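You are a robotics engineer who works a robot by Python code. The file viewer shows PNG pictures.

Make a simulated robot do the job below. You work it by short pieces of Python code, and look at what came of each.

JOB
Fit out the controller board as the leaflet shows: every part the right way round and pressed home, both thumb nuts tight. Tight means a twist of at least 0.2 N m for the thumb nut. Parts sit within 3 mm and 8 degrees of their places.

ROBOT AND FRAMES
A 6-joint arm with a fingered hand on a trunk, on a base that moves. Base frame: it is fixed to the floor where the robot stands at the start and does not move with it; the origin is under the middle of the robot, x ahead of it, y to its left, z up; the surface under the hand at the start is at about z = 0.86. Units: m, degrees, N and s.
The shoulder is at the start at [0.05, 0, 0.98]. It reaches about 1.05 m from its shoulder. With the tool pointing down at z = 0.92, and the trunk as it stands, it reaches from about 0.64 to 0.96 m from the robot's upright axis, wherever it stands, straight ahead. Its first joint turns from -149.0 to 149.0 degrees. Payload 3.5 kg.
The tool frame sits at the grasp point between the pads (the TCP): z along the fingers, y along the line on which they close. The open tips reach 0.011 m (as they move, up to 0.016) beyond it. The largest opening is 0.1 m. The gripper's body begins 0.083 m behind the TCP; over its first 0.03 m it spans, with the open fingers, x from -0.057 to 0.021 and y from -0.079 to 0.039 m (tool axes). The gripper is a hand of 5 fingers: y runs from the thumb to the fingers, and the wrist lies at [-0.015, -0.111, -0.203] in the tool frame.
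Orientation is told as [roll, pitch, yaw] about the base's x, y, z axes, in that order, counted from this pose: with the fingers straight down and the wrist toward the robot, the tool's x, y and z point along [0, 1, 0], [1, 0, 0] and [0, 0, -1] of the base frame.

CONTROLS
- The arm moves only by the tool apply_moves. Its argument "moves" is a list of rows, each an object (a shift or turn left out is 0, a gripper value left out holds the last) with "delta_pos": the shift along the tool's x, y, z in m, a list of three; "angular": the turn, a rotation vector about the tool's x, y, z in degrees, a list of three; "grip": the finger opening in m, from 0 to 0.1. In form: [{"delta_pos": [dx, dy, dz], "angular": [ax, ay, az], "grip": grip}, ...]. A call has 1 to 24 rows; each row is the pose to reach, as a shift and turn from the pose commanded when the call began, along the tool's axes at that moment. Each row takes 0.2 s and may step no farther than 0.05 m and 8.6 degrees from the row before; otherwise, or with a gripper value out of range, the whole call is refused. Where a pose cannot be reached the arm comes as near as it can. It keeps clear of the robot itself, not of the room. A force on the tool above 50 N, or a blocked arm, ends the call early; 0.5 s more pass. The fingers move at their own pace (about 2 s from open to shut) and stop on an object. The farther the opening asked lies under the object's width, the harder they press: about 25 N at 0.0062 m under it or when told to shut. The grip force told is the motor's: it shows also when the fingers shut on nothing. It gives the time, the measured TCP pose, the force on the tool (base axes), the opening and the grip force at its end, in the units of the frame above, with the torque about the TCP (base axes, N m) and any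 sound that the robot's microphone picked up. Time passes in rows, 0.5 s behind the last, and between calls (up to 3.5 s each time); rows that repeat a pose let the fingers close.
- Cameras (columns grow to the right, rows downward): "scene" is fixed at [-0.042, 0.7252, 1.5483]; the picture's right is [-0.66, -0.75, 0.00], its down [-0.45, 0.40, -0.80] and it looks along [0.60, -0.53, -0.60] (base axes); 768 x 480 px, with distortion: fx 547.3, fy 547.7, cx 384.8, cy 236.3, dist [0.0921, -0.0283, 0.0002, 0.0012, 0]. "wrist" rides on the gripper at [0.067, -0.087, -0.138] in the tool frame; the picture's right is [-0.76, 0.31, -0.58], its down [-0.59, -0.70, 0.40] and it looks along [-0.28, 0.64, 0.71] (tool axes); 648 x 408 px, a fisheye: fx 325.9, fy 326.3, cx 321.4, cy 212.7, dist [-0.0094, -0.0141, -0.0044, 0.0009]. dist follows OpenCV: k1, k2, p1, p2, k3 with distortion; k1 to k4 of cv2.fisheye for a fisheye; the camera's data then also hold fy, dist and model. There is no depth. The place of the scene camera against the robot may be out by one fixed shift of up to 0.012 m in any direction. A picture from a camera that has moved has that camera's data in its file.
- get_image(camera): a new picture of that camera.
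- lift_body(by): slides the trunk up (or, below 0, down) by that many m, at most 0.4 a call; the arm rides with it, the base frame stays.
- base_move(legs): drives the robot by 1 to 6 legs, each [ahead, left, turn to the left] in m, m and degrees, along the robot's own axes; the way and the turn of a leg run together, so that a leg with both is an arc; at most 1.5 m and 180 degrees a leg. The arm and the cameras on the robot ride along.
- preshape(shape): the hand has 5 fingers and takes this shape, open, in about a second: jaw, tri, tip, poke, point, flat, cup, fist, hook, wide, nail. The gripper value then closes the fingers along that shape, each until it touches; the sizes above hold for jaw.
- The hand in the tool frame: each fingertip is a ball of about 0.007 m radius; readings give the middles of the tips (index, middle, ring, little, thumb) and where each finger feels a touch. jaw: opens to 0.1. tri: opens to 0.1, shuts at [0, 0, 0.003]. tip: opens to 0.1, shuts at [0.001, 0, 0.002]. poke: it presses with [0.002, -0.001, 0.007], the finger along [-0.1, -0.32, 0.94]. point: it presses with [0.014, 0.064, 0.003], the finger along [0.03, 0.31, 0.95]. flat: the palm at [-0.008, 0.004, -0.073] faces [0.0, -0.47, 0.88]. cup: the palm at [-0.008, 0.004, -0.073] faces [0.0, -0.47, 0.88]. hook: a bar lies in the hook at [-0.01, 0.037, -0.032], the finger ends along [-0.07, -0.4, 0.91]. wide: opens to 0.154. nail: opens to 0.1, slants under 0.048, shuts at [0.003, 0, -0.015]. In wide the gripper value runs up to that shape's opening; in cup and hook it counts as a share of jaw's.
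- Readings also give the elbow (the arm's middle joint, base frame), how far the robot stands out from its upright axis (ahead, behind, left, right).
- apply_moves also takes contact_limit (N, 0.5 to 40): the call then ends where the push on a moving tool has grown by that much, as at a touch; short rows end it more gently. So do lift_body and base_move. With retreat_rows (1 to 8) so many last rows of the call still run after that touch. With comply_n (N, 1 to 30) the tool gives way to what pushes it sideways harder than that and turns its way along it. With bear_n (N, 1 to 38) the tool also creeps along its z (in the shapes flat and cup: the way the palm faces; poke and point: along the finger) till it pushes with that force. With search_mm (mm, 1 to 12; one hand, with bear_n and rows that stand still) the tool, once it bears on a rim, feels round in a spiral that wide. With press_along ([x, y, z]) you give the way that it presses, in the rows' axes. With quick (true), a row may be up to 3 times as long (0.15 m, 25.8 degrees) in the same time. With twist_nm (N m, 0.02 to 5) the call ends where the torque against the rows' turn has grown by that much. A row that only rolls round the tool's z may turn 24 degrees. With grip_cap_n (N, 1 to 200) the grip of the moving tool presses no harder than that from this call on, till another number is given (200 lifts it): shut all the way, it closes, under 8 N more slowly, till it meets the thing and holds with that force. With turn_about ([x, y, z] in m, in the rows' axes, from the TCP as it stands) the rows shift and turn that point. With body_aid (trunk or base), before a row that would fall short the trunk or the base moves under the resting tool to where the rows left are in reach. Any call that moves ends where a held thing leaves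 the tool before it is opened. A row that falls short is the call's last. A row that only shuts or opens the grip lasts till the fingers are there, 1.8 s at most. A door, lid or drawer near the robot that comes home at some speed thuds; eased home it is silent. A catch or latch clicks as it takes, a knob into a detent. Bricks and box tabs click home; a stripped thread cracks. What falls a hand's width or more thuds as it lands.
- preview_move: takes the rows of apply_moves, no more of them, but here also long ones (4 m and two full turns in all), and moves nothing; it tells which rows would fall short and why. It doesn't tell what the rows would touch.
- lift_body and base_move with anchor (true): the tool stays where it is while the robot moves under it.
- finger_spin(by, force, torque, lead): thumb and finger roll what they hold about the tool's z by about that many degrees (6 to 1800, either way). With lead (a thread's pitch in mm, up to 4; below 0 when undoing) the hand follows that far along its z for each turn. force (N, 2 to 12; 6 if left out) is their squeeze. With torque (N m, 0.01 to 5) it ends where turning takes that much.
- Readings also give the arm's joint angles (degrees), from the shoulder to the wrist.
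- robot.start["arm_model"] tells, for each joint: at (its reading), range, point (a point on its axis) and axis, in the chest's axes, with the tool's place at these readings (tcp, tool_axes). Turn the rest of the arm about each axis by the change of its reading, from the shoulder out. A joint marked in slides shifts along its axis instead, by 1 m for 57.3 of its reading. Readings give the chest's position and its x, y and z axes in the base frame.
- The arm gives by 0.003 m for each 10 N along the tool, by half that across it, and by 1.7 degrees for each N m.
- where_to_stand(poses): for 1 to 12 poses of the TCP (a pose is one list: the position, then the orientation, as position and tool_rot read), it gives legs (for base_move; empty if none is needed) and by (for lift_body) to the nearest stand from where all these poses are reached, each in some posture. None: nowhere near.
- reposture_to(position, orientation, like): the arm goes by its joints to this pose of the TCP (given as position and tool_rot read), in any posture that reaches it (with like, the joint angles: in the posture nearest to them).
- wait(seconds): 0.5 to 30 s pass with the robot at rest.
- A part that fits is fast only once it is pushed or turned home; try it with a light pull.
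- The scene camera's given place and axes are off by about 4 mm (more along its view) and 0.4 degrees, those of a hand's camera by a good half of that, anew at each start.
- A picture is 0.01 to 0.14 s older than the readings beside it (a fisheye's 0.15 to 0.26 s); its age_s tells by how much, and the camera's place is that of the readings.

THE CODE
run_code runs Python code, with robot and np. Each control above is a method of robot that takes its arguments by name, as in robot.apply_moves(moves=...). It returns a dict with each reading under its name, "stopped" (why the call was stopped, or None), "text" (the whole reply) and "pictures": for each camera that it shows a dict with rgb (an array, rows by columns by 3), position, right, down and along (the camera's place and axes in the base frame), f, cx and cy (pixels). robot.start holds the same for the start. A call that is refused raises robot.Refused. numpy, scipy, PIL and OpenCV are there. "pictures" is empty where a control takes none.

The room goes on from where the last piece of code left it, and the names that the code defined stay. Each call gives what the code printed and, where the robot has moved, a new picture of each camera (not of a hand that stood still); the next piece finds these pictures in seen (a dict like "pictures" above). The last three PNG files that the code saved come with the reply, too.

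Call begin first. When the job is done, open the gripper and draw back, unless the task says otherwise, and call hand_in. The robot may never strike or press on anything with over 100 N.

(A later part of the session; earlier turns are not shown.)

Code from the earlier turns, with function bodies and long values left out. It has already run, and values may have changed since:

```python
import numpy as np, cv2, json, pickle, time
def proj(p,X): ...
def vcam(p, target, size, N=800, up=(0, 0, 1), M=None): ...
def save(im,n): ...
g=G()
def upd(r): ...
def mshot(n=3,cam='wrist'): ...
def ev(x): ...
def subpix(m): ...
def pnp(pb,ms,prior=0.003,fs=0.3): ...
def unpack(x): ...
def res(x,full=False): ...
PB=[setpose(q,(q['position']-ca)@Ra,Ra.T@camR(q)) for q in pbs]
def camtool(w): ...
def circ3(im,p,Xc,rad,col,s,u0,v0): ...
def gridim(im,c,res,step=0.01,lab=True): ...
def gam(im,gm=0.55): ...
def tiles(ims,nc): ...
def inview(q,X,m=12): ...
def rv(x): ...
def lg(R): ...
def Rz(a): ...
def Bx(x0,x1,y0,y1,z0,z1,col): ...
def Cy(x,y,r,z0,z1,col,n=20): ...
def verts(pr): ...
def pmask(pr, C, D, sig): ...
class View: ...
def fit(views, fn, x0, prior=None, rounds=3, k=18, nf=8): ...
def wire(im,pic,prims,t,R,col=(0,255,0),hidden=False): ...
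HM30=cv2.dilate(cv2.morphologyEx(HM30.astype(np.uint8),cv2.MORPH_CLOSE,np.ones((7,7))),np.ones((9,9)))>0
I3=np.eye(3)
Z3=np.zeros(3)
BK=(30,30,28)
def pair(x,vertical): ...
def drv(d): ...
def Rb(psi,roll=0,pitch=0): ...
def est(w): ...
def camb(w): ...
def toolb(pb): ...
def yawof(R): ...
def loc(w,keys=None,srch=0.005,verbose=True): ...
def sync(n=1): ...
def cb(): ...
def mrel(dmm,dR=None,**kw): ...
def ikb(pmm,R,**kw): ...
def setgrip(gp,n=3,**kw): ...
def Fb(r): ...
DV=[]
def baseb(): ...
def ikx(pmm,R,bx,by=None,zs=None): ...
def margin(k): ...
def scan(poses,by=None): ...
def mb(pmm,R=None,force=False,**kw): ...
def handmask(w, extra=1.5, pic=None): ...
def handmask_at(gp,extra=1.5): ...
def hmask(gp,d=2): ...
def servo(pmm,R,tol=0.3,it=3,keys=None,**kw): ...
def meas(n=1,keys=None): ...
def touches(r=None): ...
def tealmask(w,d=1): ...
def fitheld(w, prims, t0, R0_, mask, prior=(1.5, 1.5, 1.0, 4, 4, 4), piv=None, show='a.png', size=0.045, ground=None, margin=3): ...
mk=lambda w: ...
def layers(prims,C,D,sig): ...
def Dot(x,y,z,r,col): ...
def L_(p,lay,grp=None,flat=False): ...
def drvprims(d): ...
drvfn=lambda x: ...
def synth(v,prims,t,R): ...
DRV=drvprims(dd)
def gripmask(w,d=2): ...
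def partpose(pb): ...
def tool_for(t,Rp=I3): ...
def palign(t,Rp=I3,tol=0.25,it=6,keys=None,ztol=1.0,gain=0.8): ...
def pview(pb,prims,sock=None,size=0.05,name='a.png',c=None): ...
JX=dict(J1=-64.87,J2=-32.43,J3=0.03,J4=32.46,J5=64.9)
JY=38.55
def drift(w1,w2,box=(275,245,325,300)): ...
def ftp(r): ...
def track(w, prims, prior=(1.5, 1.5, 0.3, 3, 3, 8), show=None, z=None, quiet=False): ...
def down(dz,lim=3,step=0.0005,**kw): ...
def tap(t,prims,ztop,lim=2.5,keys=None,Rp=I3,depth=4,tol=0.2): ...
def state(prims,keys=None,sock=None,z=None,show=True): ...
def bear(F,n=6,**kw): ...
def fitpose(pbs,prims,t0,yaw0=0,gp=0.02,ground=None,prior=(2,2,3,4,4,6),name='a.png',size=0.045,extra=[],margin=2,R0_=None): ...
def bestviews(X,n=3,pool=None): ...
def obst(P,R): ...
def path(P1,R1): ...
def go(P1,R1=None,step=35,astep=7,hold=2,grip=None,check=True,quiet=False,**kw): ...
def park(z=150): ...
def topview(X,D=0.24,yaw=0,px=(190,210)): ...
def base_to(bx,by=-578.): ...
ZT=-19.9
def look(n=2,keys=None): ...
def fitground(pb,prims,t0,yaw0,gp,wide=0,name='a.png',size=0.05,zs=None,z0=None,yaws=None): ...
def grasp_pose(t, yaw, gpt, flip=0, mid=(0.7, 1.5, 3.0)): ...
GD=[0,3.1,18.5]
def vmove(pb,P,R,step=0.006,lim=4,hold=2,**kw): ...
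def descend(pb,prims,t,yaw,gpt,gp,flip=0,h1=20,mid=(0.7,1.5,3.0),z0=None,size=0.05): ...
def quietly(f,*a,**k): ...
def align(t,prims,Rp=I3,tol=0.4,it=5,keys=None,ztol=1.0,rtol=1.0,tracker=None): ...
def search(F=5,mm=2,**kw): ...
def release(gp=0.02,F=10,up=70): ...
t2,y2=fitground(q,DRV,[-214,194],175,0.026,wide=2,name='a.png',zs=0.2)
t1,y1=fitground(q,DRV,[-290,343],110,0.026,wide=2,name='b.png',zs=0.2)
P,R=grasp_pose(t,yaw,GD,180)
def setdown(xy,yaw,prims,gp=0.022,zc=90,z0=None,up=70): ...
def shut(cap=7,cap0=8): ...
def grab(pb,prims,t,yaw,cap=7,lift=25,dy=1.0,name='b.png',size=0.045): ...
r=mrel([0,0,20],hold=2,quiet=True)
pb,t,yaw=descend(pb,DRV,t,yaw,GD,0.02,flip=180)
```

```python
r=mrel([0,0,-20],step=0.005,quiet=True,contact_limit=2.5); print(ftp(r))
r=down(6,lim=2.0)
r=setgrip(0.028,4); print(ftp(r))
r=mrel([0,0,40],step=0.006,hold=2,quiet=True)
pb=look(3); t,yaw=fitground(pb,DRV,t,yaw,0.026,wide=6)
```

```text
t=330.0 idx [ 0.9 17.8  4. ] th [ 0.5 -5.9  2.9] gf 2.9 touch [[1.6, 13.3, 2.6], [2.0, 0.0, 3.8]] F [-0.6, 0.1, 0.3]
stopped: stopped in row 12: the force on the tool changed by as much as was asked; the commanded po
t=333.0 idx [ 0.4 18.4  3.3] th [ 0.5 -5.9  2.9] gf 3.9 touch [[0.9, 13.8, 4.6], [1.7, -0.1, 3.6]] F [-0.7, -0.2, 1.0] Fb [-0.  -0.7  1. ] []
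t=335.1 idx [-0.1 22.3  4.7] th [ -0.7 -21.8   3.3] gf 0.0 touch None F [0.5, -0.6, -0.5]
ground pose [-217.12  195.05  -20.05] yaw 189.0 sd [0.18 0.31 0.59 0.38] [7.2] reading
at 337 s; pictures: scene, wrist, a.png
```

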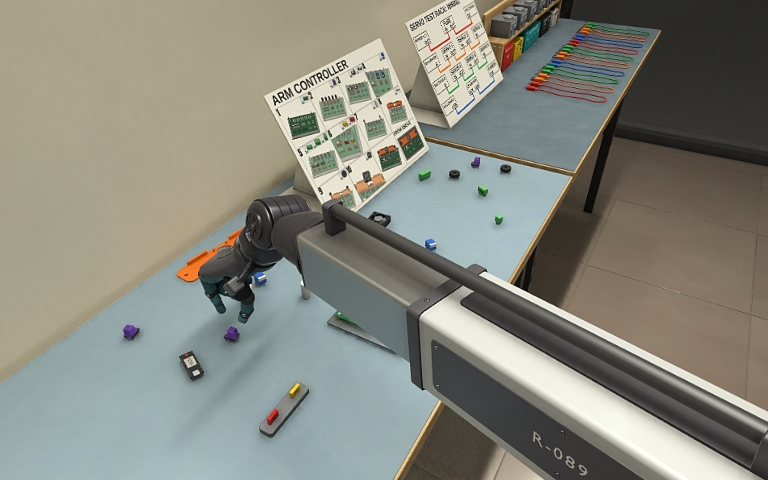

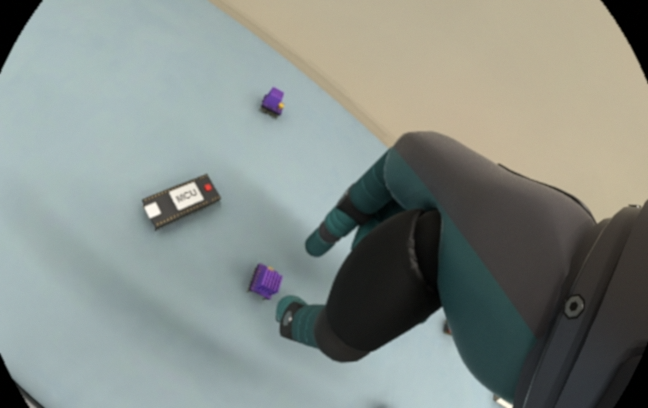

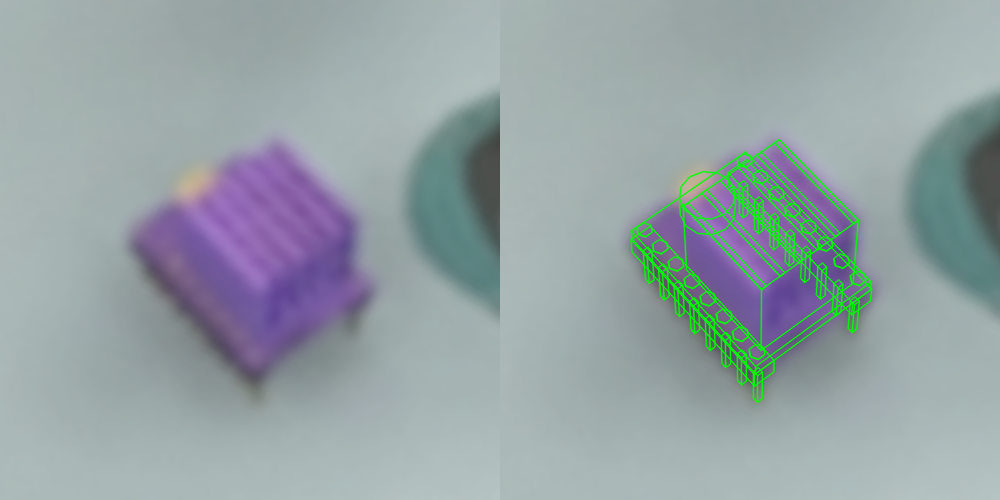

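```python
GX=[0,3.1,17.0]
P,R=grasp_pose(t,yaw,GX,90); print(ikb(P,R))
r=mrel([0,0,30],quiet=True); r=go(P+[0,0,70],R); r=go(P+[0,0,45],R)
pb=look(3); t,yaw=fitground(pb,DRV,t,yaw,0.026,wide=2,name=None)
pb,t,yaw=descend(pb,DRV,t,yaw,GX,0.022,flip=90)
grab(pb,DRV,t,yaw)
```

```text
{'yaw': -6.5, 'el': -9.0, 'L': 0.712, 'bend': 73.7, 'ok': True}
at [-220.3  191.4   71.4] yaw -81.4 F [-0.7, 0.3, 0.0] gf 0.1
at [-218.3  192.2   45.1] yaw -81.4 F [0.4, 0.1, -0.2] gf 0.1
ground pose [-219.12  194.3   -20.87] yaw 189.2 sd [0.3  0.15 0.58 0.44] [5.5] reading
ground pose [-218.24  193.42  -20.45] yaw 189.9 sd [0.35 0.16 0.56 0.46] [5.7] reading
ground pose [-217.93  193.49  -20.28] yaw 190.3 sd [0.36 0.16 0.54 0.56] [5.7] reading
left to go (tool axes) [ 1.25  0.52 -0.43] [ 0.3 -0.1  0.2] t=345.1 idx [ 1.  18.   4.1] th [  0.7 -18.8   2.1] gf 0.1 touch None F [0.0, 0.4, -0.6]
tH at table [ 5.15  3.05 19.55]
t=347.4 idx [ 1.2 12.7  3.2] th [-0.5 -9.6  2.6] gf 7.7 touch [[0.8, 9.7, 3.2], [1.5, -2.4, 2.8]] F [0.5, 0.5, 0.7]
t=348.4 idx [ 1.  14.3  2.6] th [ 1.  -9.5  2.1] gf 6.6 touch [[0.3, 8.7, 3.0], [1.2, -3.5, 2.5]] F [-0.6, 0.0, 0.0]
t=350.1 idx [ 0.9 13.2  3.5] th [ 0.9 -9.6  3.4] gf 7.1 touch [[1.2, 8.4, 3.5], [0.4, -4.2, 2.4]] F [0.6, 0.4, 0.1] None
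held dx [ 0.29 -1.3  -0.23  3.49  0.41  7.53] sd [0.1  0.16 0.24 0.5  0.32 0.32] e [7.9] t [ 5.63  0.72 19.27] rot vs nominal [ 3.3 -1.9 89.3]
at 350 s; pictures: scene, wrist, a.png, b.png
```

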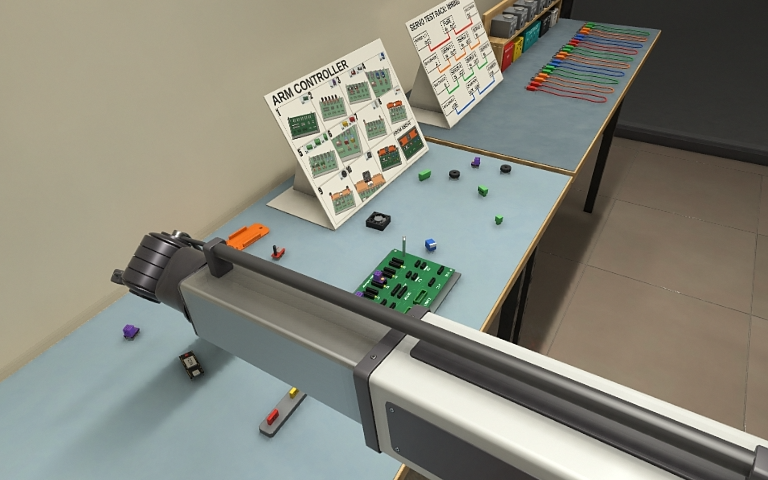

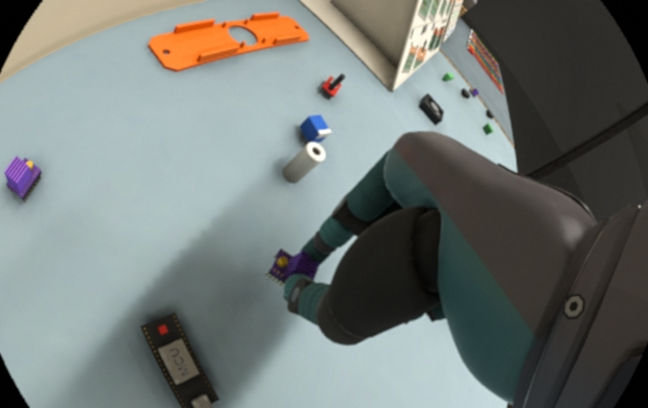

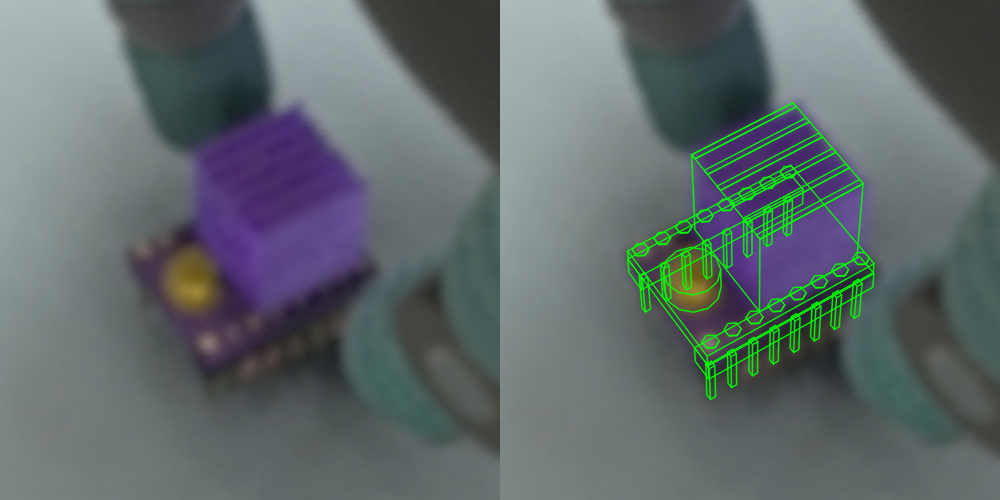

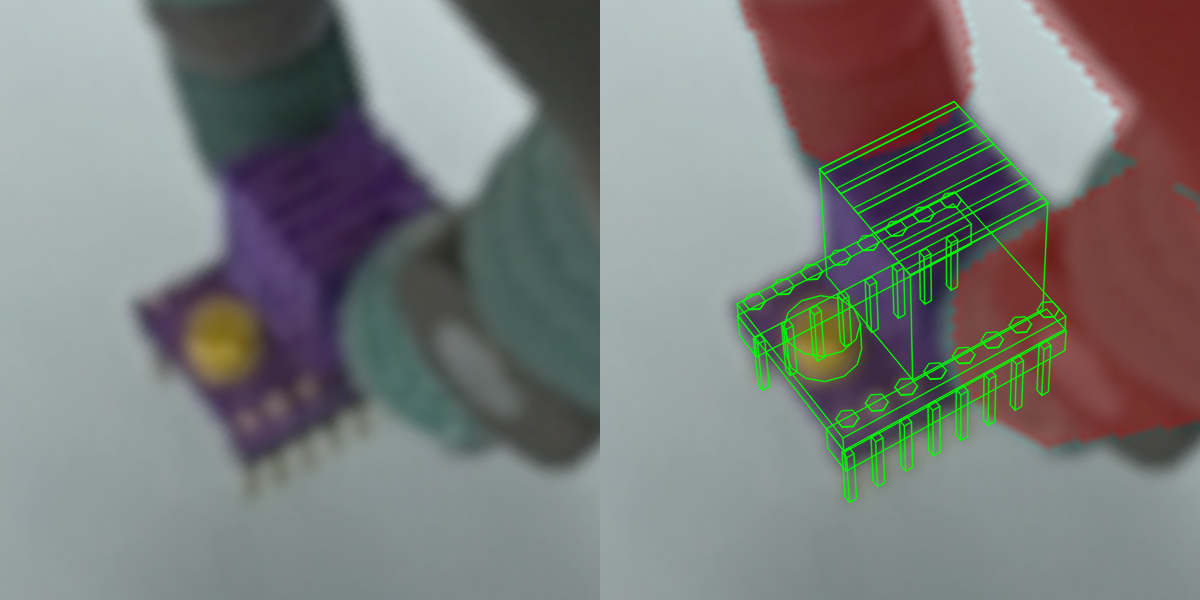

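```python
setdown([-182,5],-80,DRV)
t,yaw=np.array([-182,5,ZT]),-80
P,R=grasp_pose(t,yaw,GD); r=go(P+[0,0,75],R,grip=0.026); r=go(P+[0,0,45],R)
pb=look(3); t,yaw=fitground(pb,DRV,t,yaw,0.026,wide=4,name=None)
GD=[0,3.1,18.8]
pb,t,yaw=descend(pb,DRV,t,yaw,GD,0.02)
```

```text
at [-177.     4.3   19.9] yaw 9.4 F [0.0, -1.0, 0.1] gf 6.8
held dx [ 0.2  -0.05 -0.29 -0.4  -1.52 -0.49] sd [0.09 0.15 0.24 0.37 0.09 0.35] e [10.] t [ 5.37  0.75 19.39] rot vs nominal [ 1.8 -2.8 88.8]
stopped: stopped in row 13: the force on the tool changed by as much as was asked; the commanded po
t=360.0 idx [ 1.  11.8  2.9] th [ 0.9 -9.6  3.4] gf 6.8 touch [[1.1, 8.7, 3.2], [1.0, -4.2, 2.6]] F [-0.8, -1.3, 0.4] Fb [ 1.  -1.2  0.4] []
set at [-182.4    5.5  -20.3]
at [-179.8    3.6   79.6] yaw -80.3 F [-0.5, 0.0, 0.2] gf 0.1
at [-182.5    3.2   48.9] yaw -80.3 F [-0.5, 0.3, 0.4] gf 0.1
ground pose [-181.96    5.01  -19.92] yaw -82.7 sd [0.1  0.06 0.15 0.44] [6.4] board
ground pose [-181.8     4.7   -19.92] yaw -82.6 sd [0.1  0.07 0.15 0.4 ] [7.7] board
ground pose [-181.51    4.64  -19.91] yaw -81.6 sd [0.13 0.07 0.15 0.58] [5.6] board
left to go (tool axes) [-0.55 -0.04  0.12] [-0.1 -0.2  0.8] t=372.4 idx [ 1.2 17.   4.7] th [ -0.9 -17.9   3. ] gf 0.0 touch None F [-0.2, -0.4, 0.4]
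at 372 s; pictures: scene, wrist, a.png
```

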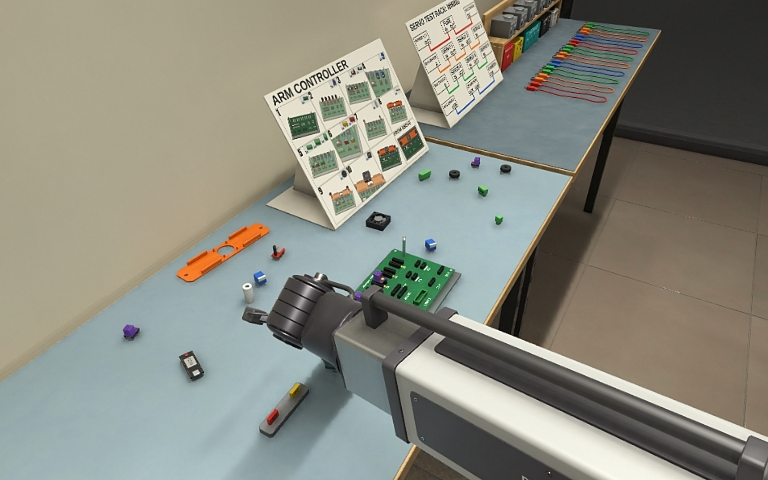

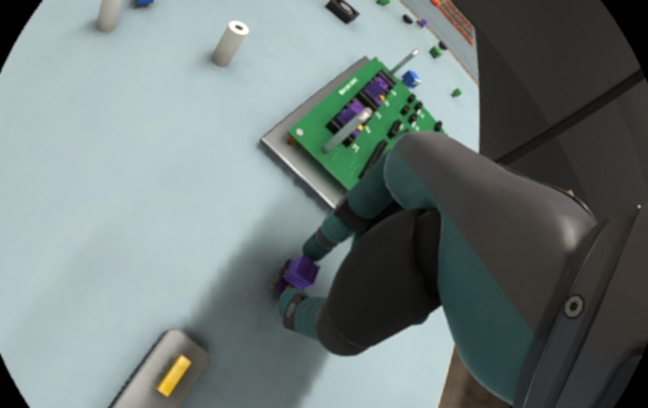

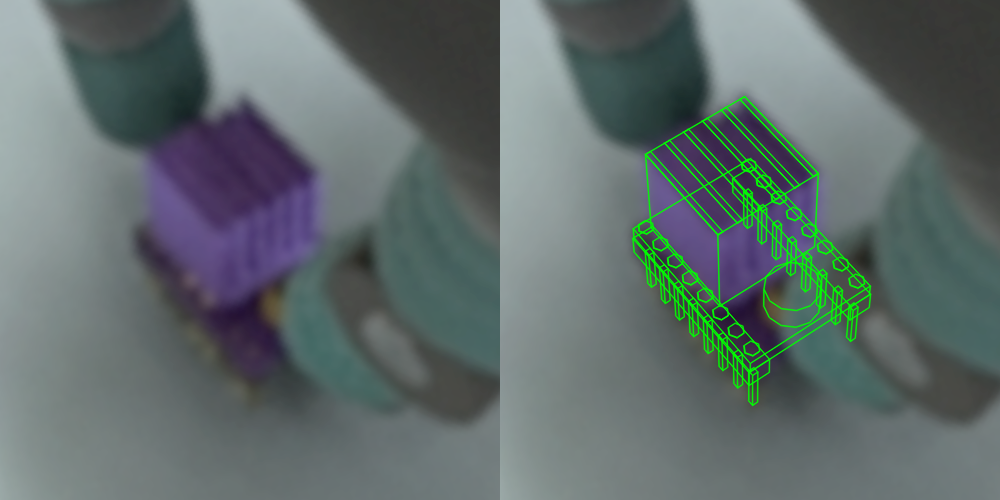

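```python
def to_socket(T,prims,Rp=I3,zc=110,h=30):
    P0,R0_=cb(); go([P0[0],P0[1],zc],R0_,hold=0,quiet=True,check=False)
    P,R=tool_for(T,Rp); go([P[0],P[1],zc],R,hold=0,quiet=True); go(P+[0,0,h],R,step=15)
grab(pb,DRV,t,yaw)
T=[JX['J2']-0.3,JY-0.1,10.3]
to_socket(T,DRV)
pb=align([T[0],T[1],18],DRV,it=1)
pb=align(T,DRV)
ok=search(); pb=state(DRV,sock=pair([T[0],JY,23.1,5.5,12.7,8],1))
```

```text
tH at table [ 0.06 -0.58 21.93]
t=374.1 idx [ 1.4 13.5  3.6] th [ 0.4 -9.3  2.2] gf 8.5 touch [[0.8, 8.5, 3.2], [1.0, -4.3, 1.4]] F [-0.7, 0.2, 0.4]
t=375.0 idx [ 1.4 13.5  3.6] th [ 0.4 -9.3  2.2] gf 7.4 touch [[1.4, 8.4, 3.2], [-0.4, -3.5, 2.9]] F [0.5, -0.4, 1.5]
t=376.7 idx [ 1.4 13.5  3.6] th [ -0.7 -10.5   2.1] gf 7.0 touch [[1.2, 7.9, 3.1], [0.4, -3.9, 2.3]] F [-1.7, 0.3, 0.4] None
held dx [ 0.34 -0.81  0.14  0.35  3.13 -0.17] sd [0.11 0.16 0.25 0.5  0.33 0.32] e [7.3] t [ 1.43 -1.5  22.06] rot vs nominal [ 0.1  3.  -1. ]
at [-34.3  39.4  65. ] yaw -1.0 F [0.2, 0.2, -0.1] gf 6.9
 part err [ -1.14  -0.64 -25.47] [-1.1  2.9  0.4] | in hand [ 0.7 -1.1 21.8] [-0.8  0.  -0.5]
 part err [ 0.27  0.18 -0.2 ] [ 0.6 -1.7  1. ] | in hand [ 1.5 -1.3 21.7] [-0.2  1.6  0.2]
 part err [ 0.3   0.18 -7.86] [ 0.7 -1.8  0.9] | in hand [ 1.5 -1.3 21.7] [-0.1  1.7  0.1]
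 part err [-0.64 -0.17  0.31] [-0.7  2.1 -0.2] | in hand [ 0.7 -1.  21.9] [-0.9 -0.3 -0.1]
 part err [ 0.41 -0.51 -0.21] [ 0.4 -0.2 -0.2] | in hand [ 0.7 -1.1 21.8] [-0.6 -0.1 -0.1]
 part err [ 0.1  -0.03 -0.19] [-0.2  0.  -0.4] | in hand [ 0.7 -0.8 21.8] [-1.1 -0.3 -0.4]
bear 5 t=389.3 idx [ 1.4 13.5  3.6] th [ 0.3 -9.3  1.2] gf 7.8 touch [[1.2, 9.2, 3.5], [-0.2, -5.3, 3.7]] F [0.0, -0.2, 3.1] mean [-0.35, 0.15, 2.47] | ['the tool went since the first touch: [0.0, -0.0004, 0.0003]', 'heard: snap', 'stopped in row 3: it sank and bears again, or is held from two sides; the commanded pose is now the measured one']
tool [-31.77  39.5   24.83] rigid [-32.55  38.31   3.01]
held dx [ 0.03  0.01 -0.71 -0.11  2.16 -1.05] sd [0.19 0.27 0.45 0.89 0.46 0.52] e [6.5] t [ 1.34 -0.8  21.13] rot vs nominal [-1.3  1.8 -1.4]
refit [-33.22  38.36   3.72] [0.4 2.2 1.4]
at 389 s; pictures: scene, wrist, b.png, a.png
```

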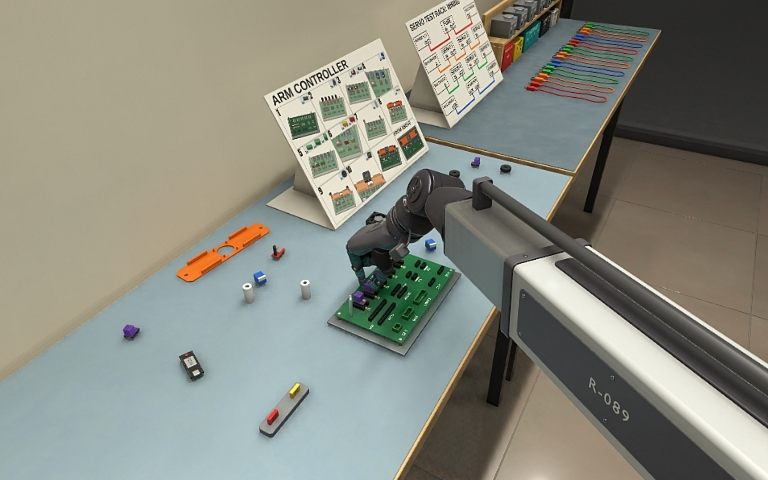

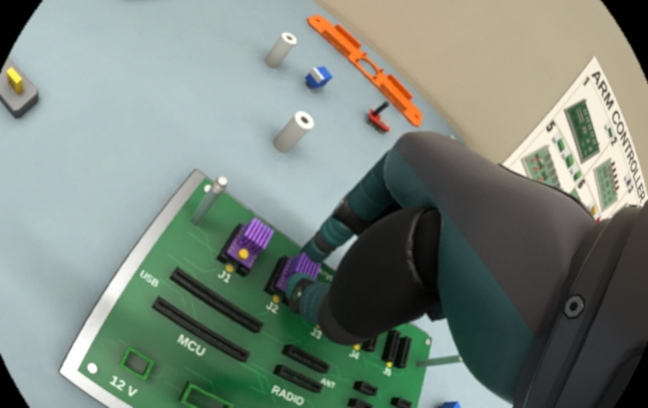

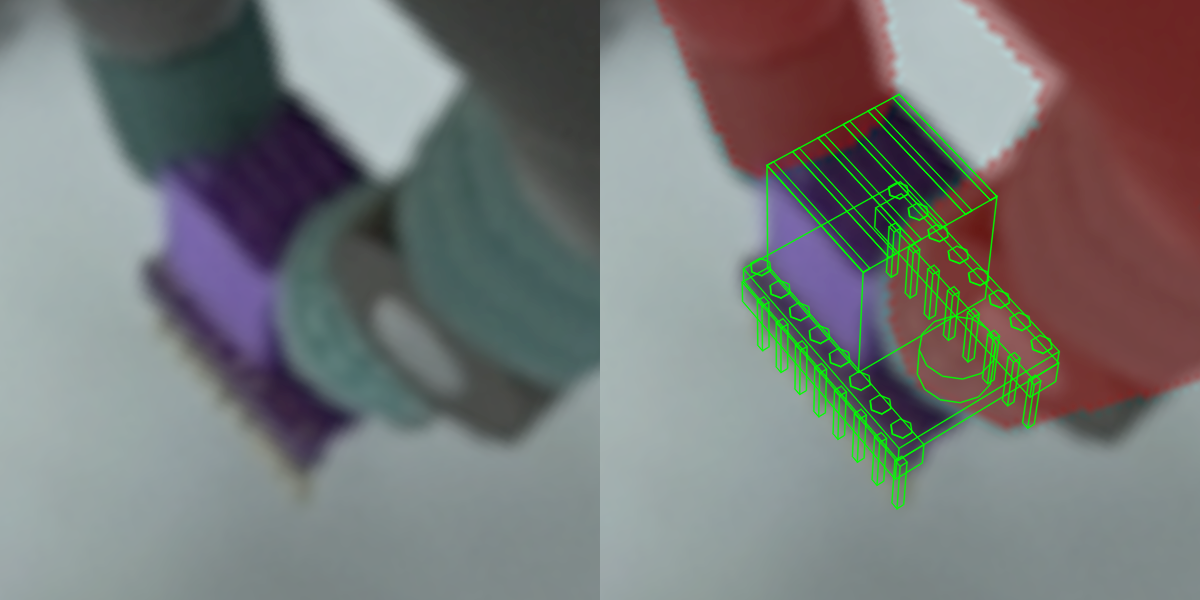

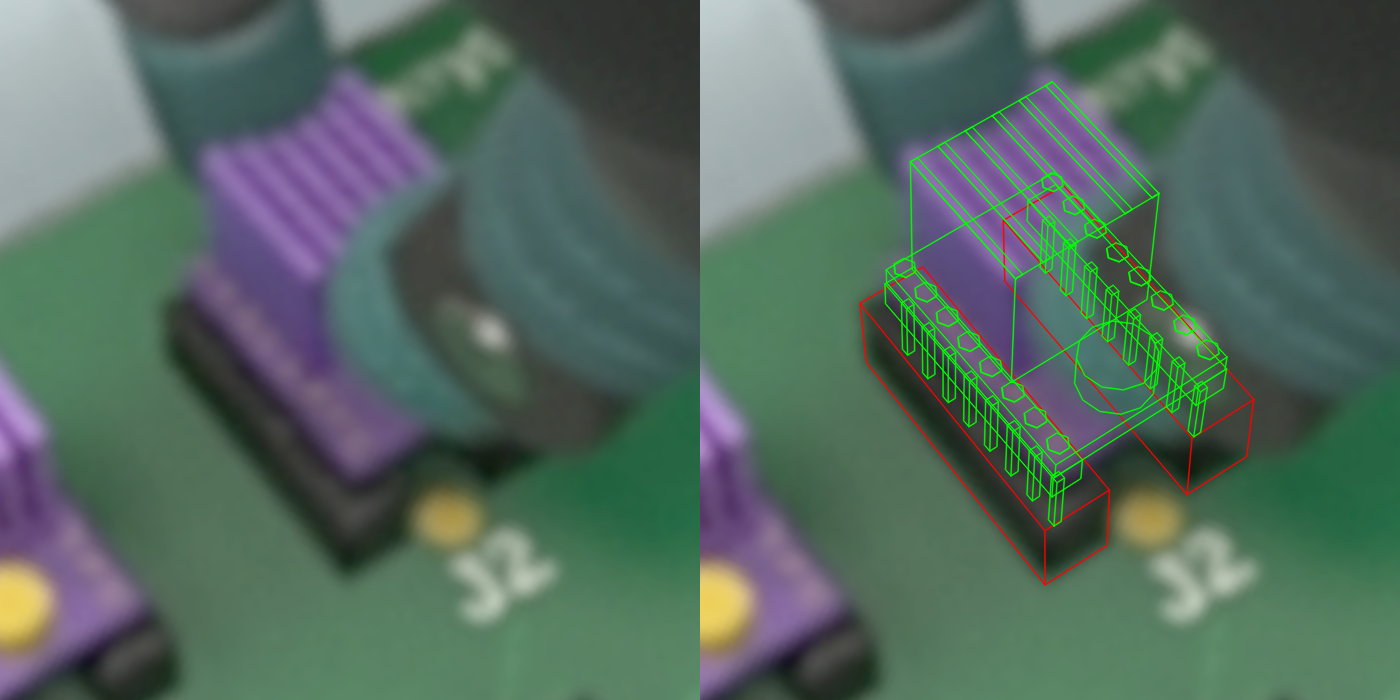

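```python
release()
r=go([-200,130,110],Rb(0),grip=0.026)
w=base_to(-400,-545)
t,yaw=t1+[-1.9,0,0],y1
P,R=grasp_pose(t,yaw,GX,-90); print(ikb(P,R),obst(P,R))
r=go(P+[0,0,80],R); r=go(P+[0,0,45],R)
pb=look(3); t,yaw=fitground(pb,DRV,t,yaw,0.026,wide=2,name=None)
pb,t,yaw=descend(pb,DRV,t,yaw,GX,0.022,flip=-90)
```

```text
bear 10 t=390.9 idx [ 1.4 13.5  3.6] th [ 0.3 -9.3  1.2] gf 7.0 touch [[1.1, 8.2, 3.3], [-0.1, -6.3, 4.2]] F [-1.5, -0.6, 9.8] mean [-1.12, -0.45, 8.54] | []
pressed [-33.26  38.24   3.43]
t=391.4 idx [ 1.4 13.5  3.6] th [ 0.3 -9.3  1.2] gf 7.0 touch [[1.8, 9.2, 2.7], [0.6, -5.1, 3.5]] F [-1.2, -1.5, 5.8]
t=393.9 idx [-0.1 17.1  4.3] th [ -1.6 -18.3   3.1] gf 0.1 touch None F [-0.1, 0.7, 0.3]
resync [ 0.3  0.7 -5.2]
at [-200.6  130.5  104.8] yaw -0.1 F [0.0, 0.2, 0.1] gf 0.0
base [-398. -546.] [-0.1567, 0.4327, 19.1] tool [-198.3  174.7  106.8]
{'yaw': -12.1, 'el': -8.5, 'L': 0.762, 'bend': 50.7, 'ok': True} 17.09073394543327
at [-296.1  342.9   78.6] yaw 18.3 F [-0.6, 0.2, 0.3] gf 0.0
at [-295.9  343.1   43.6] yaw 18.1 F [0.7, 0.3, -0.4] gf 0.1
ground pose [-289.95  343.42  -19.9 ] yaw 107.7 sd [0.14 0.35 0.67 0.47] [4.9] reading
ground pose [-290.35  342.71  -19.85] yaw 108.1 sd [0.13 0.42 0.66 0.62] [5.4] reading
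ground pose [-290.62  342.68  -19.62] yaw 108.1 sd [0.15 0.46 0.64 0.63] [5.8] reading
left to go (tool axes) [-0.7   0.13 -0.17] [-0.1 -0.1 -0. ] t=405.2 idx [-0.4 18.9  4.2] th [ -0.6 -19.    3.1] gf 0.1 touch None F [0.0, 0.3, -1.1]
at 405 s; pictures: scene, wrist, a.png
```

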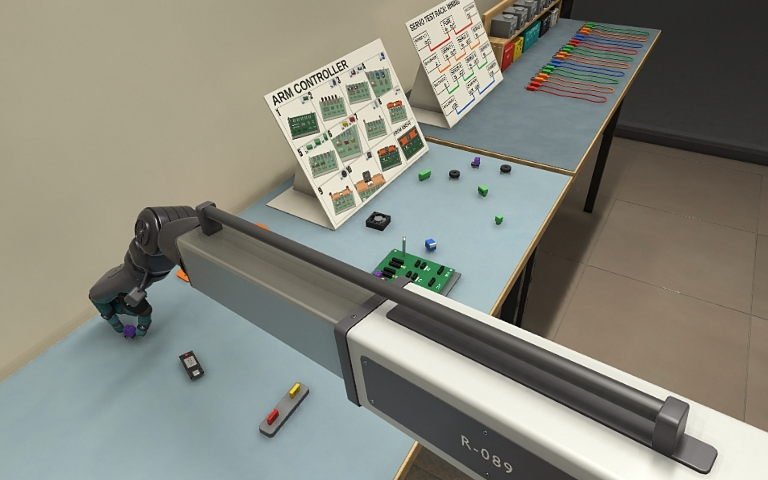

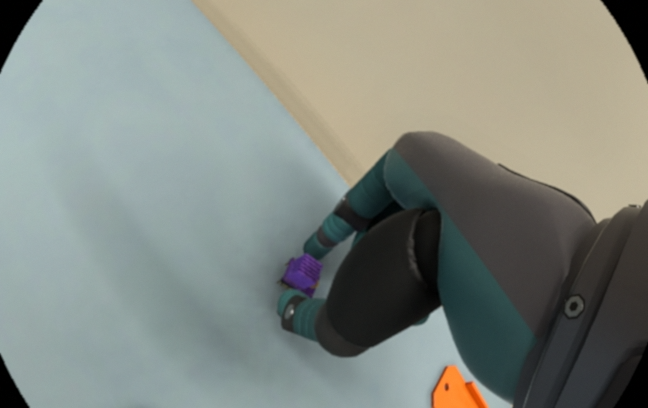

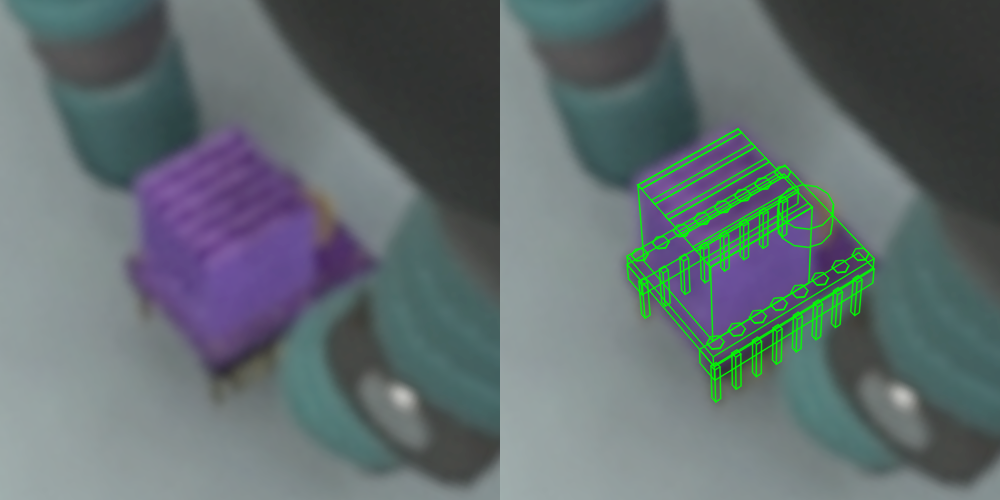

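```python
grab(pb,DRV,t,yaw)
r=mrel([0,0,50],step=0.02,quiet=True); r=go([-260,170,90],Rb(10))
w=base_to(-400,-610)
setdown([-175,5],80,DRV)
ims=[]
for sx in (-1,1):
    X=np.array([sx*0.0915,0.0385,0.028])
    qs=[q for q in PB+DV if inview(q,X+[0,0,0.025],8) and inview(q,X-[0,0,0.025],8) and not HM30[tuple(proj(q,X+[0,0,0.02])[0][::-1].astype(int))]]
    qs=sorted(qs,key=lambda q:-abs(np.linalg.norm((q['position']-X)[:2])/(q['position']-X)[2]))[:4]
    for q in qs:
        v=vcam(q,X,0.035,330,M=640); ims.append(wire(gam(v['rgb'],0.8),v,[Cy(sx*91.5,38.5,2.5,0,50,BK)],Z3,I3,(255,0,0)))
save(tiles(ims,4),'a.png')
```

```text
tH at table [-3.13  2.57 19.83]
t=406.9 idx [0.8 9.9 1.4] th [ -0.6 -12.2   3.8] gf 8.9 touch [[0.5, 6.2, 2.7], [-0.4, -5.9, 3.0]] F [0.6, 0.1, 0.1]
t=407.9 idx [ 1.5 11.4  1. ] th [  0.5 -10.8   2.8] gf 6.8 touch [[1.6, 6.7, 3.0], [-0.4, -5.1, 3.2]] F [0.3, 0.2, 1.1]
t=409.5 idx [ 1.5 11.4  1. ] th [  0.5 -10.8   2.8] gf 7.2 touch [[0.9, 6.5, 3.0], [-0.1, -5.0, 2.8]] F [0.3, 0.0, -0.1] None
held dx [ 0.37 -0.79 -0.12  3.76  2.43  0.5 ] sd [0.14 0.19 0.28 0.65 0.57 0.54] e [7.7] t [-3.02  0.91 19.89] rot vs nominal [  1.1   5.  -93.5]
at [-261.2  169.3   89.6] yaw 10.0 F [-0.2, -0.3, -0.5] gf 7.3
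base [-401. -612.] [-0.2137, 0.4172, 19.4] tool [-262.9  103.6   88.6]
at [-179.8    4.3   19.7] yaw -13.5 F [0.0, 0.0, -0.4] gf 6.9
held dx [ 0.44 -0.52 -0.04 -0.94 -0.58  1.81] sd [0.13 0.19 0.27 0.63 0.48 0.52] e [8.8] t [-2.7   0.54 19.77] rot vs nominal [  0.7   3.8 -91.7]
stopped: stopped in row 11: the force on the tool changed by as much as was asked; the commanded po
t=421.1 idx [ 0.6 10.6  3.3] th [ -0.4 -11.4   2.5] gf 6.7 touch [[0.8, 7.2, 2.9], [-0.1, -4.9, 3.3]] F [1.2, 0.0, 1.2] Fb [0.4 1.1 1.2] []
set at [-174.8    3.7  -20.8]
at 425 s; pictures: scene, wrist, b.png, a.png
```

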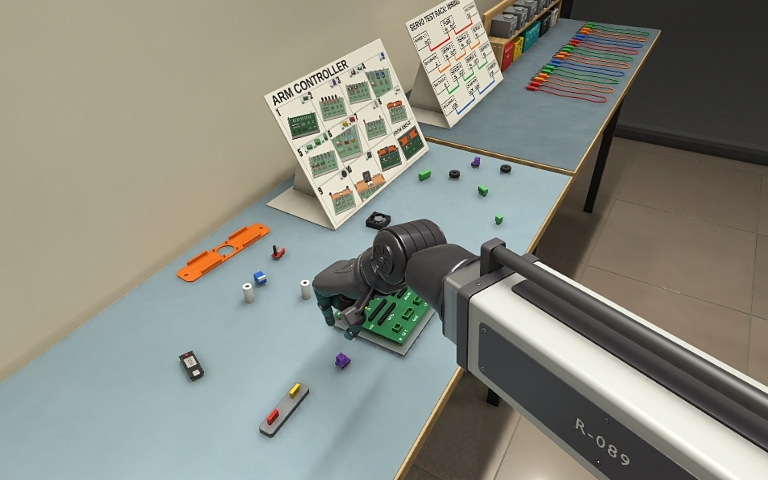

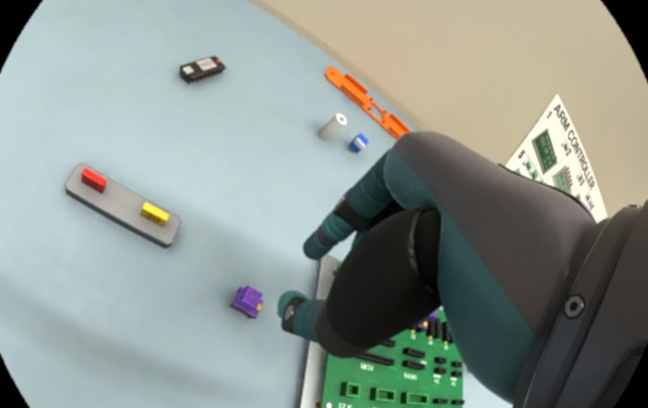

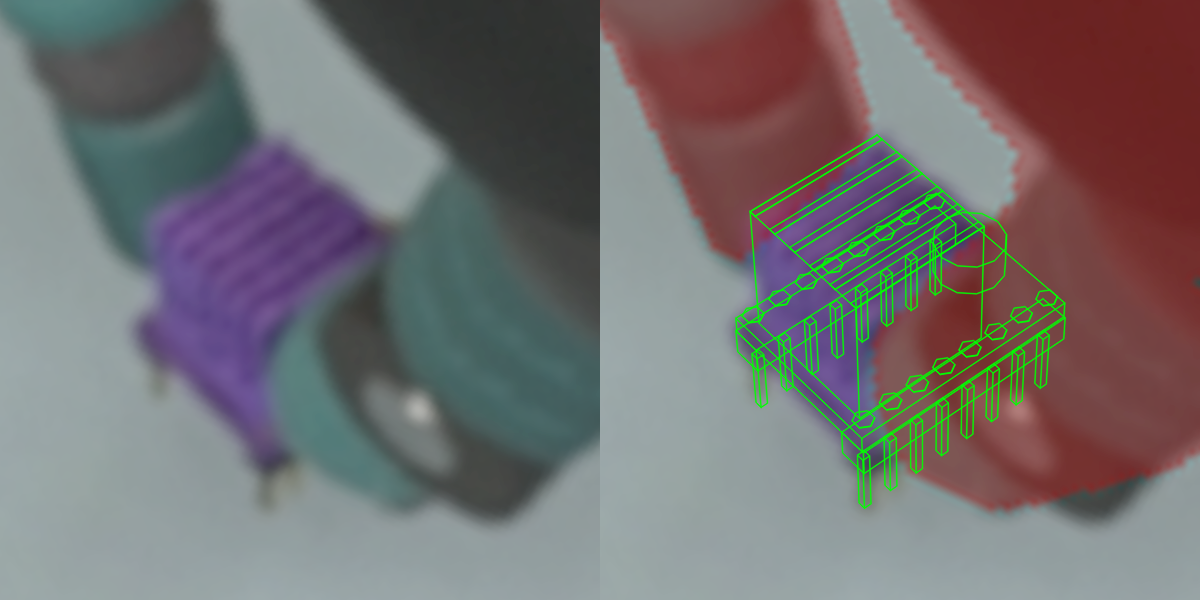

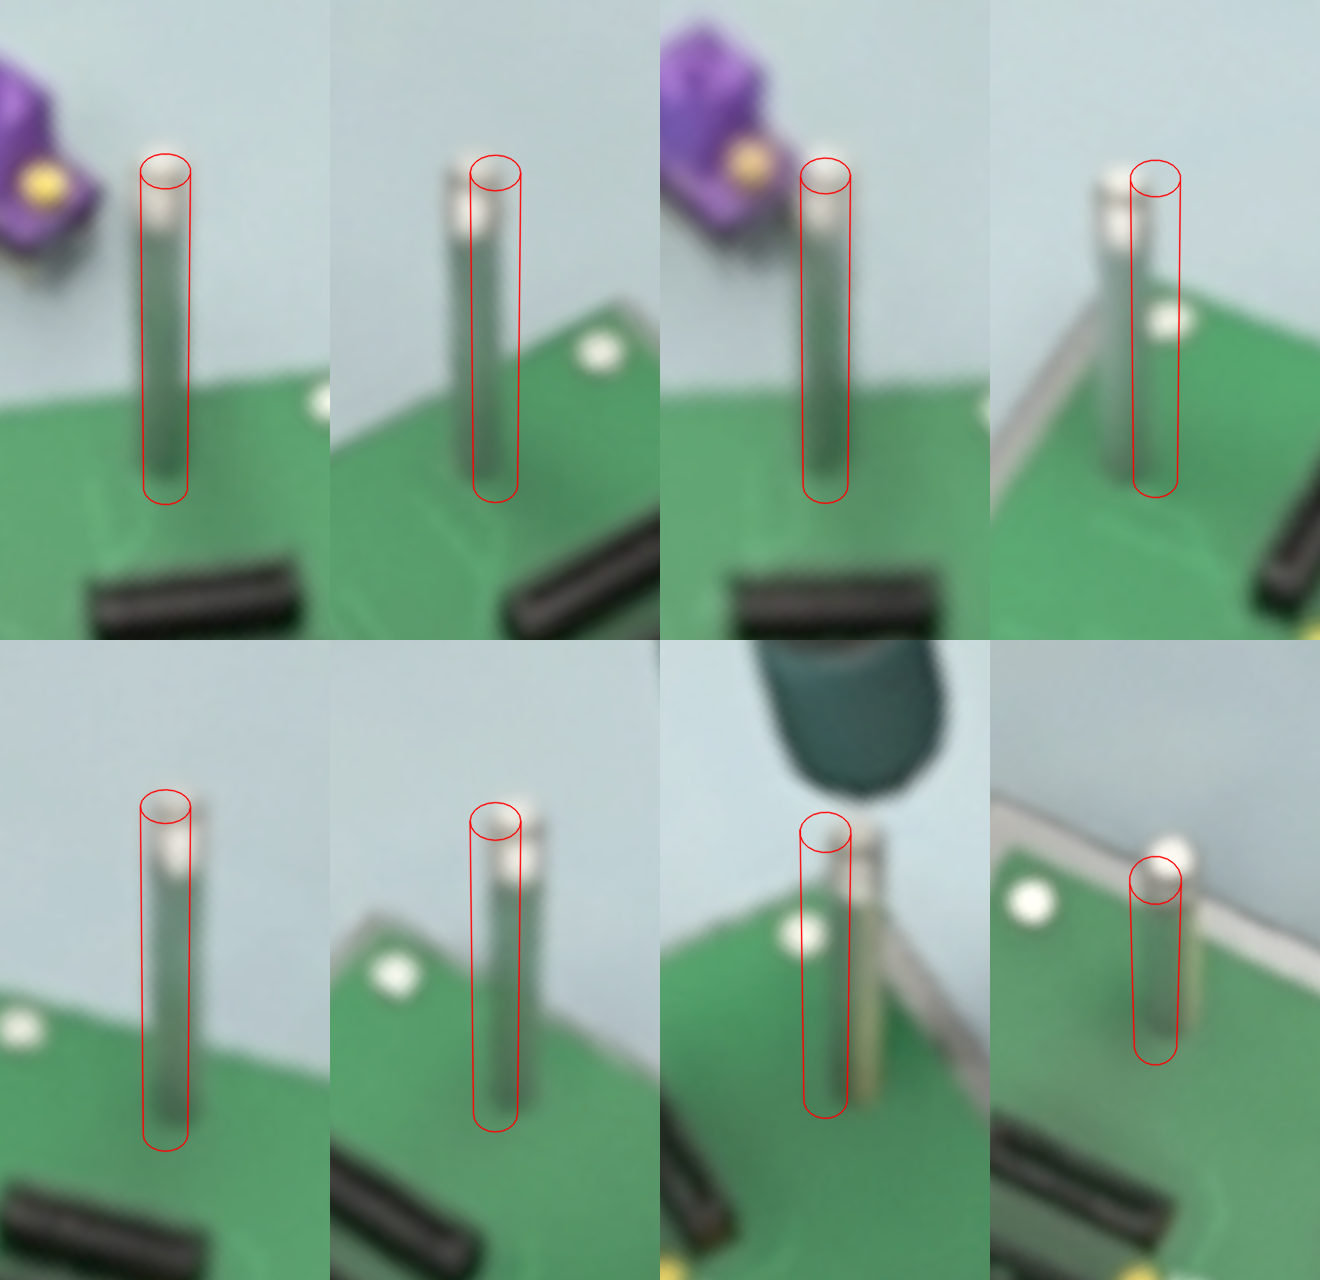

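```python
STUD={}
for sx in (-1,1):
    x0=[sx*94.5,38.5,2.5,48]; X=np.array([sx*0.0945,0.0385,0.045])
    fn=lambda x:([Cy(x[0],x[1],x[2],8,x[3]-6,(110,140,120)),Cy(x[0],x[1],x[2],x[3]-6,x[3],(220,215,210))],Z3,I3)
    qs=[q for q in PB+DV if inview(q,X,8) and not HM30[tuple(proj(q,X)[0][::-1].astype(int))]]
    vs=[View(q,*fn(x0),margin=3,mask=HM30) for q in qs]
    x,sd,e=fit(vs,fn,x0); STUD[sx]=x; print(len(qs),x.round(2),sd.round(2))
t,yaw=np.array([-175,4,ZT]),80
P,R=grasp_pose(t,yaw,GD); print(ikb(P,R)); r=go(P+[0,0,85],R,grip=0.026); r=go(P+[0,0,45],R)
pb=look(3); t,yaw=fitground(pb,DRV,t,yaw,0.026,wide=4,name=None)
pb,t,yaw=descend(pb,DRV,t,yaw,GD,0.02)
```

```text
19 [-95.27  38.67   2.25  47.58] [0.03 0.01 0.01 0.07]
12 [95.27 38.78  2.34 47.14] [0.03 0.03 0.02 0.1 ]
{'yaw': -31.2, 'el': -9.5, 'L': 0.665, 'bend': 94.6, 'ok': True}
at [-177.2    4.6   89.3] yaw 79.8 F [0.1, 0.0, -0.5] gf 0.0
at [-176.8    5.9   48.7] yaw 79.8 F [-0.9, 0.1, 0.7] gf 0.0
ground pose [-175.95    6.71  -20.35] yaw 79.9 sd [0.23 0.24 0.62 0.08] [12.3] reading
ground pose [-175.75    5.56  -19.76] yaw 80.6 sd [0.24 0.23 0.54 0.32] [10.4] reading
ground pose [-175.59    4.98  -19.55] yaw 80.8 sd [0.28 0.26 0.55 0.36] [7.1] reading
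left to go (tool axes) [0.2  0.46 0.92] [ 0.1 -0.1  0.2] t=433.9 idx [ 1.5 16.9  3.2] th [  0.5 -16.8   3.2] gf 0.0 touch None F [0.2, 0.2, -0.7]
at 434 s; pictures: scene, wrist, a.png
```

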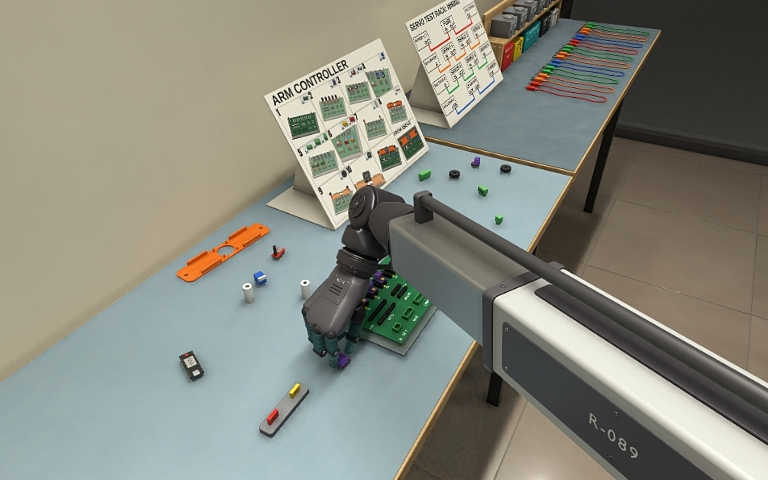

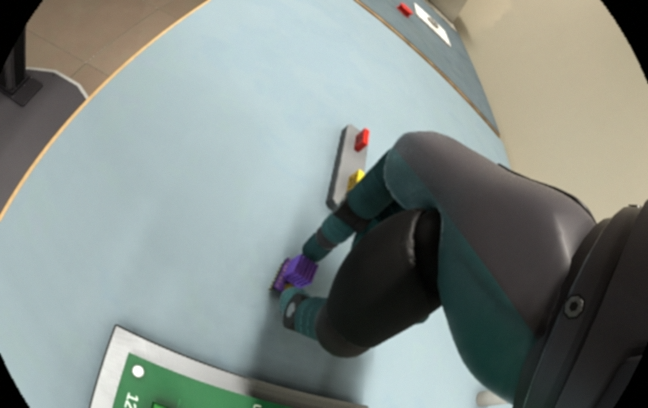

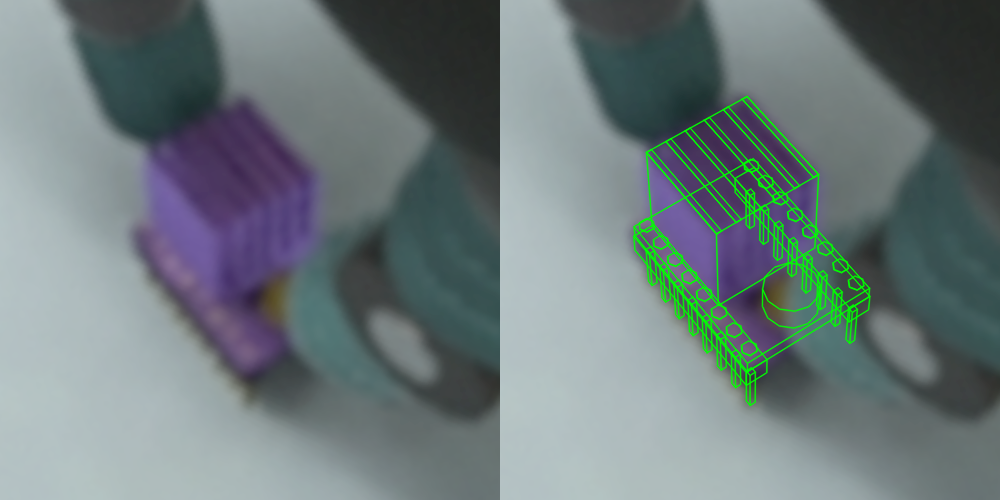

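```python
r=mrel([0,0,-0.9],hold=3,quiet=True); pb=look(3); t,yaw=fitground(pb,DRV,t,yaw,0.02,name=None)
grab(pb,DRV,t,yaw)
T=[JX['J5']-0.3,JY-0.05,10.3]
to_socket(T,DRV,h=35)
pb=align([T[0],T[1],18],DRV,it=1)
pb=align(T,DRV); print(g.r.get('touch'))
if not g.r['stopped']:
    ok=search(); pb=state(DRV,sock=pair([T[0],JY,23.1,5.5,12.7,8],1)); print(g.r.get('touch'))
```

```text
ground pose [-175.57    5.03  -19.18] yaw 80.4 sd [0.27 0.25 0.53 0.35] [7.] reading
tH at table [ 0.78 -0.29 22.47]
t=436.4 idx [ 0.4 14.7  2.6] th [ 0.  -7.5  2.8] gf 8.1 touch [[0.8, 10.2, 2.5], [0.4, -3.3, 4.2]] F [-1.0, 0.0, 1.5]
t=437.3 idx [ 0.4 14.7  2.6] th [ 0.  -7.5  2.8] gf 7.2 touch [[0.8, 10.3, 3.0], [-0.1, -2.1, 4.1]] F [-0.1, -0.6, 0.3]
t=439.1 idx [ 0.4 14.7  2.6] th [-0.8 -7.6  2.8] gf 6.6 touch [[0.8, 9.2, 4.0], [0.1, -2.2, 3.6]] F [0.0, -0.1, 0.2] None
held dx [ 0.31  1.47  0.07 -0.08  2.51 -2.93] sd [0.11 0.16 0.26 0.57 0.36 0.33] e [9.1] t [ 1.99  1.18 22.51] rot vs nominal [0.1 2.4 1.4]
at [65.4 36.2 69.4] yaw 1.3 F [-0.6, -0.7, -0.8] gf 6.7
 part err [ -1.38  -1.32 -30.34] [-3.1  1.7  2.3] | in hand [ 2.1  1.9 22.5] [-2.7  0.7  3.6]
 part err [0.09 1.16 1.13] [ 0.1 -1.4 -1.8] | in hand [ 2.4  0.8 22.3] [-2.9  1.9  1.7]
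 part err [ 0.11  1.18 -6.57] [ 0.1 -1.4 -1.8] | in hand [ 2.4  0.8 22.3] [-2.9  2.   1.7]
 part err [-0.31 -0.31 -0.42] [-1.2  1.3 -0.3] | in hand [ 1.9  1.4 22.4] [-4.1  0.5  1.4]
 part err [-0.37 -0.32  0.36] [-0.4  0.5 -0. ] | in hand [ 1.8  1.5 22.3] [-4.4  0.2  1.3]
[[0.001, 0.0106, 0.0038], None, None, None, [0.0018, -0.0032, 0.004]]
bear 5 t=451.7 idx [ 0.7 13.2  3.2] th [ 0.  -8.5  3.1] gf 6.9 touch [[0.1, 10.3, 3.3], [0.1, -3.6, 4.8]] F [0.3, 0.7, 2.2] mean [-0.36, -0.07, 2.18] | ['the tool went since the first touch: [0.0004, 0.0004, 0.0003]', 'heard: snap', 'stopped in row 3: it sank and bears again, or is held from two sides; the commanded pose is now the measured one']
tool [66.59 38.58 25.46] rigid [65.12 38.52  3.1 ]
held dx [ 0.28 -0.27 -0.85  0.43  2.29 -0.7 ] sd [0.17 0.26 0.42 0.69 0.43 0.41] e [6.7] t [ 2.81  1.11 21.37] rot vs nominal [-3.9  2.5  0.6]
refit [64.09 38.13  4.03] [-0.1  1.7  0.5]
[[0.0001, 0.0103, 0.0033], None, None, None, [0.0001, -0.0036, 0.0048]]
at 452 s; pictures: scene, wrist, b.png, a.png
```

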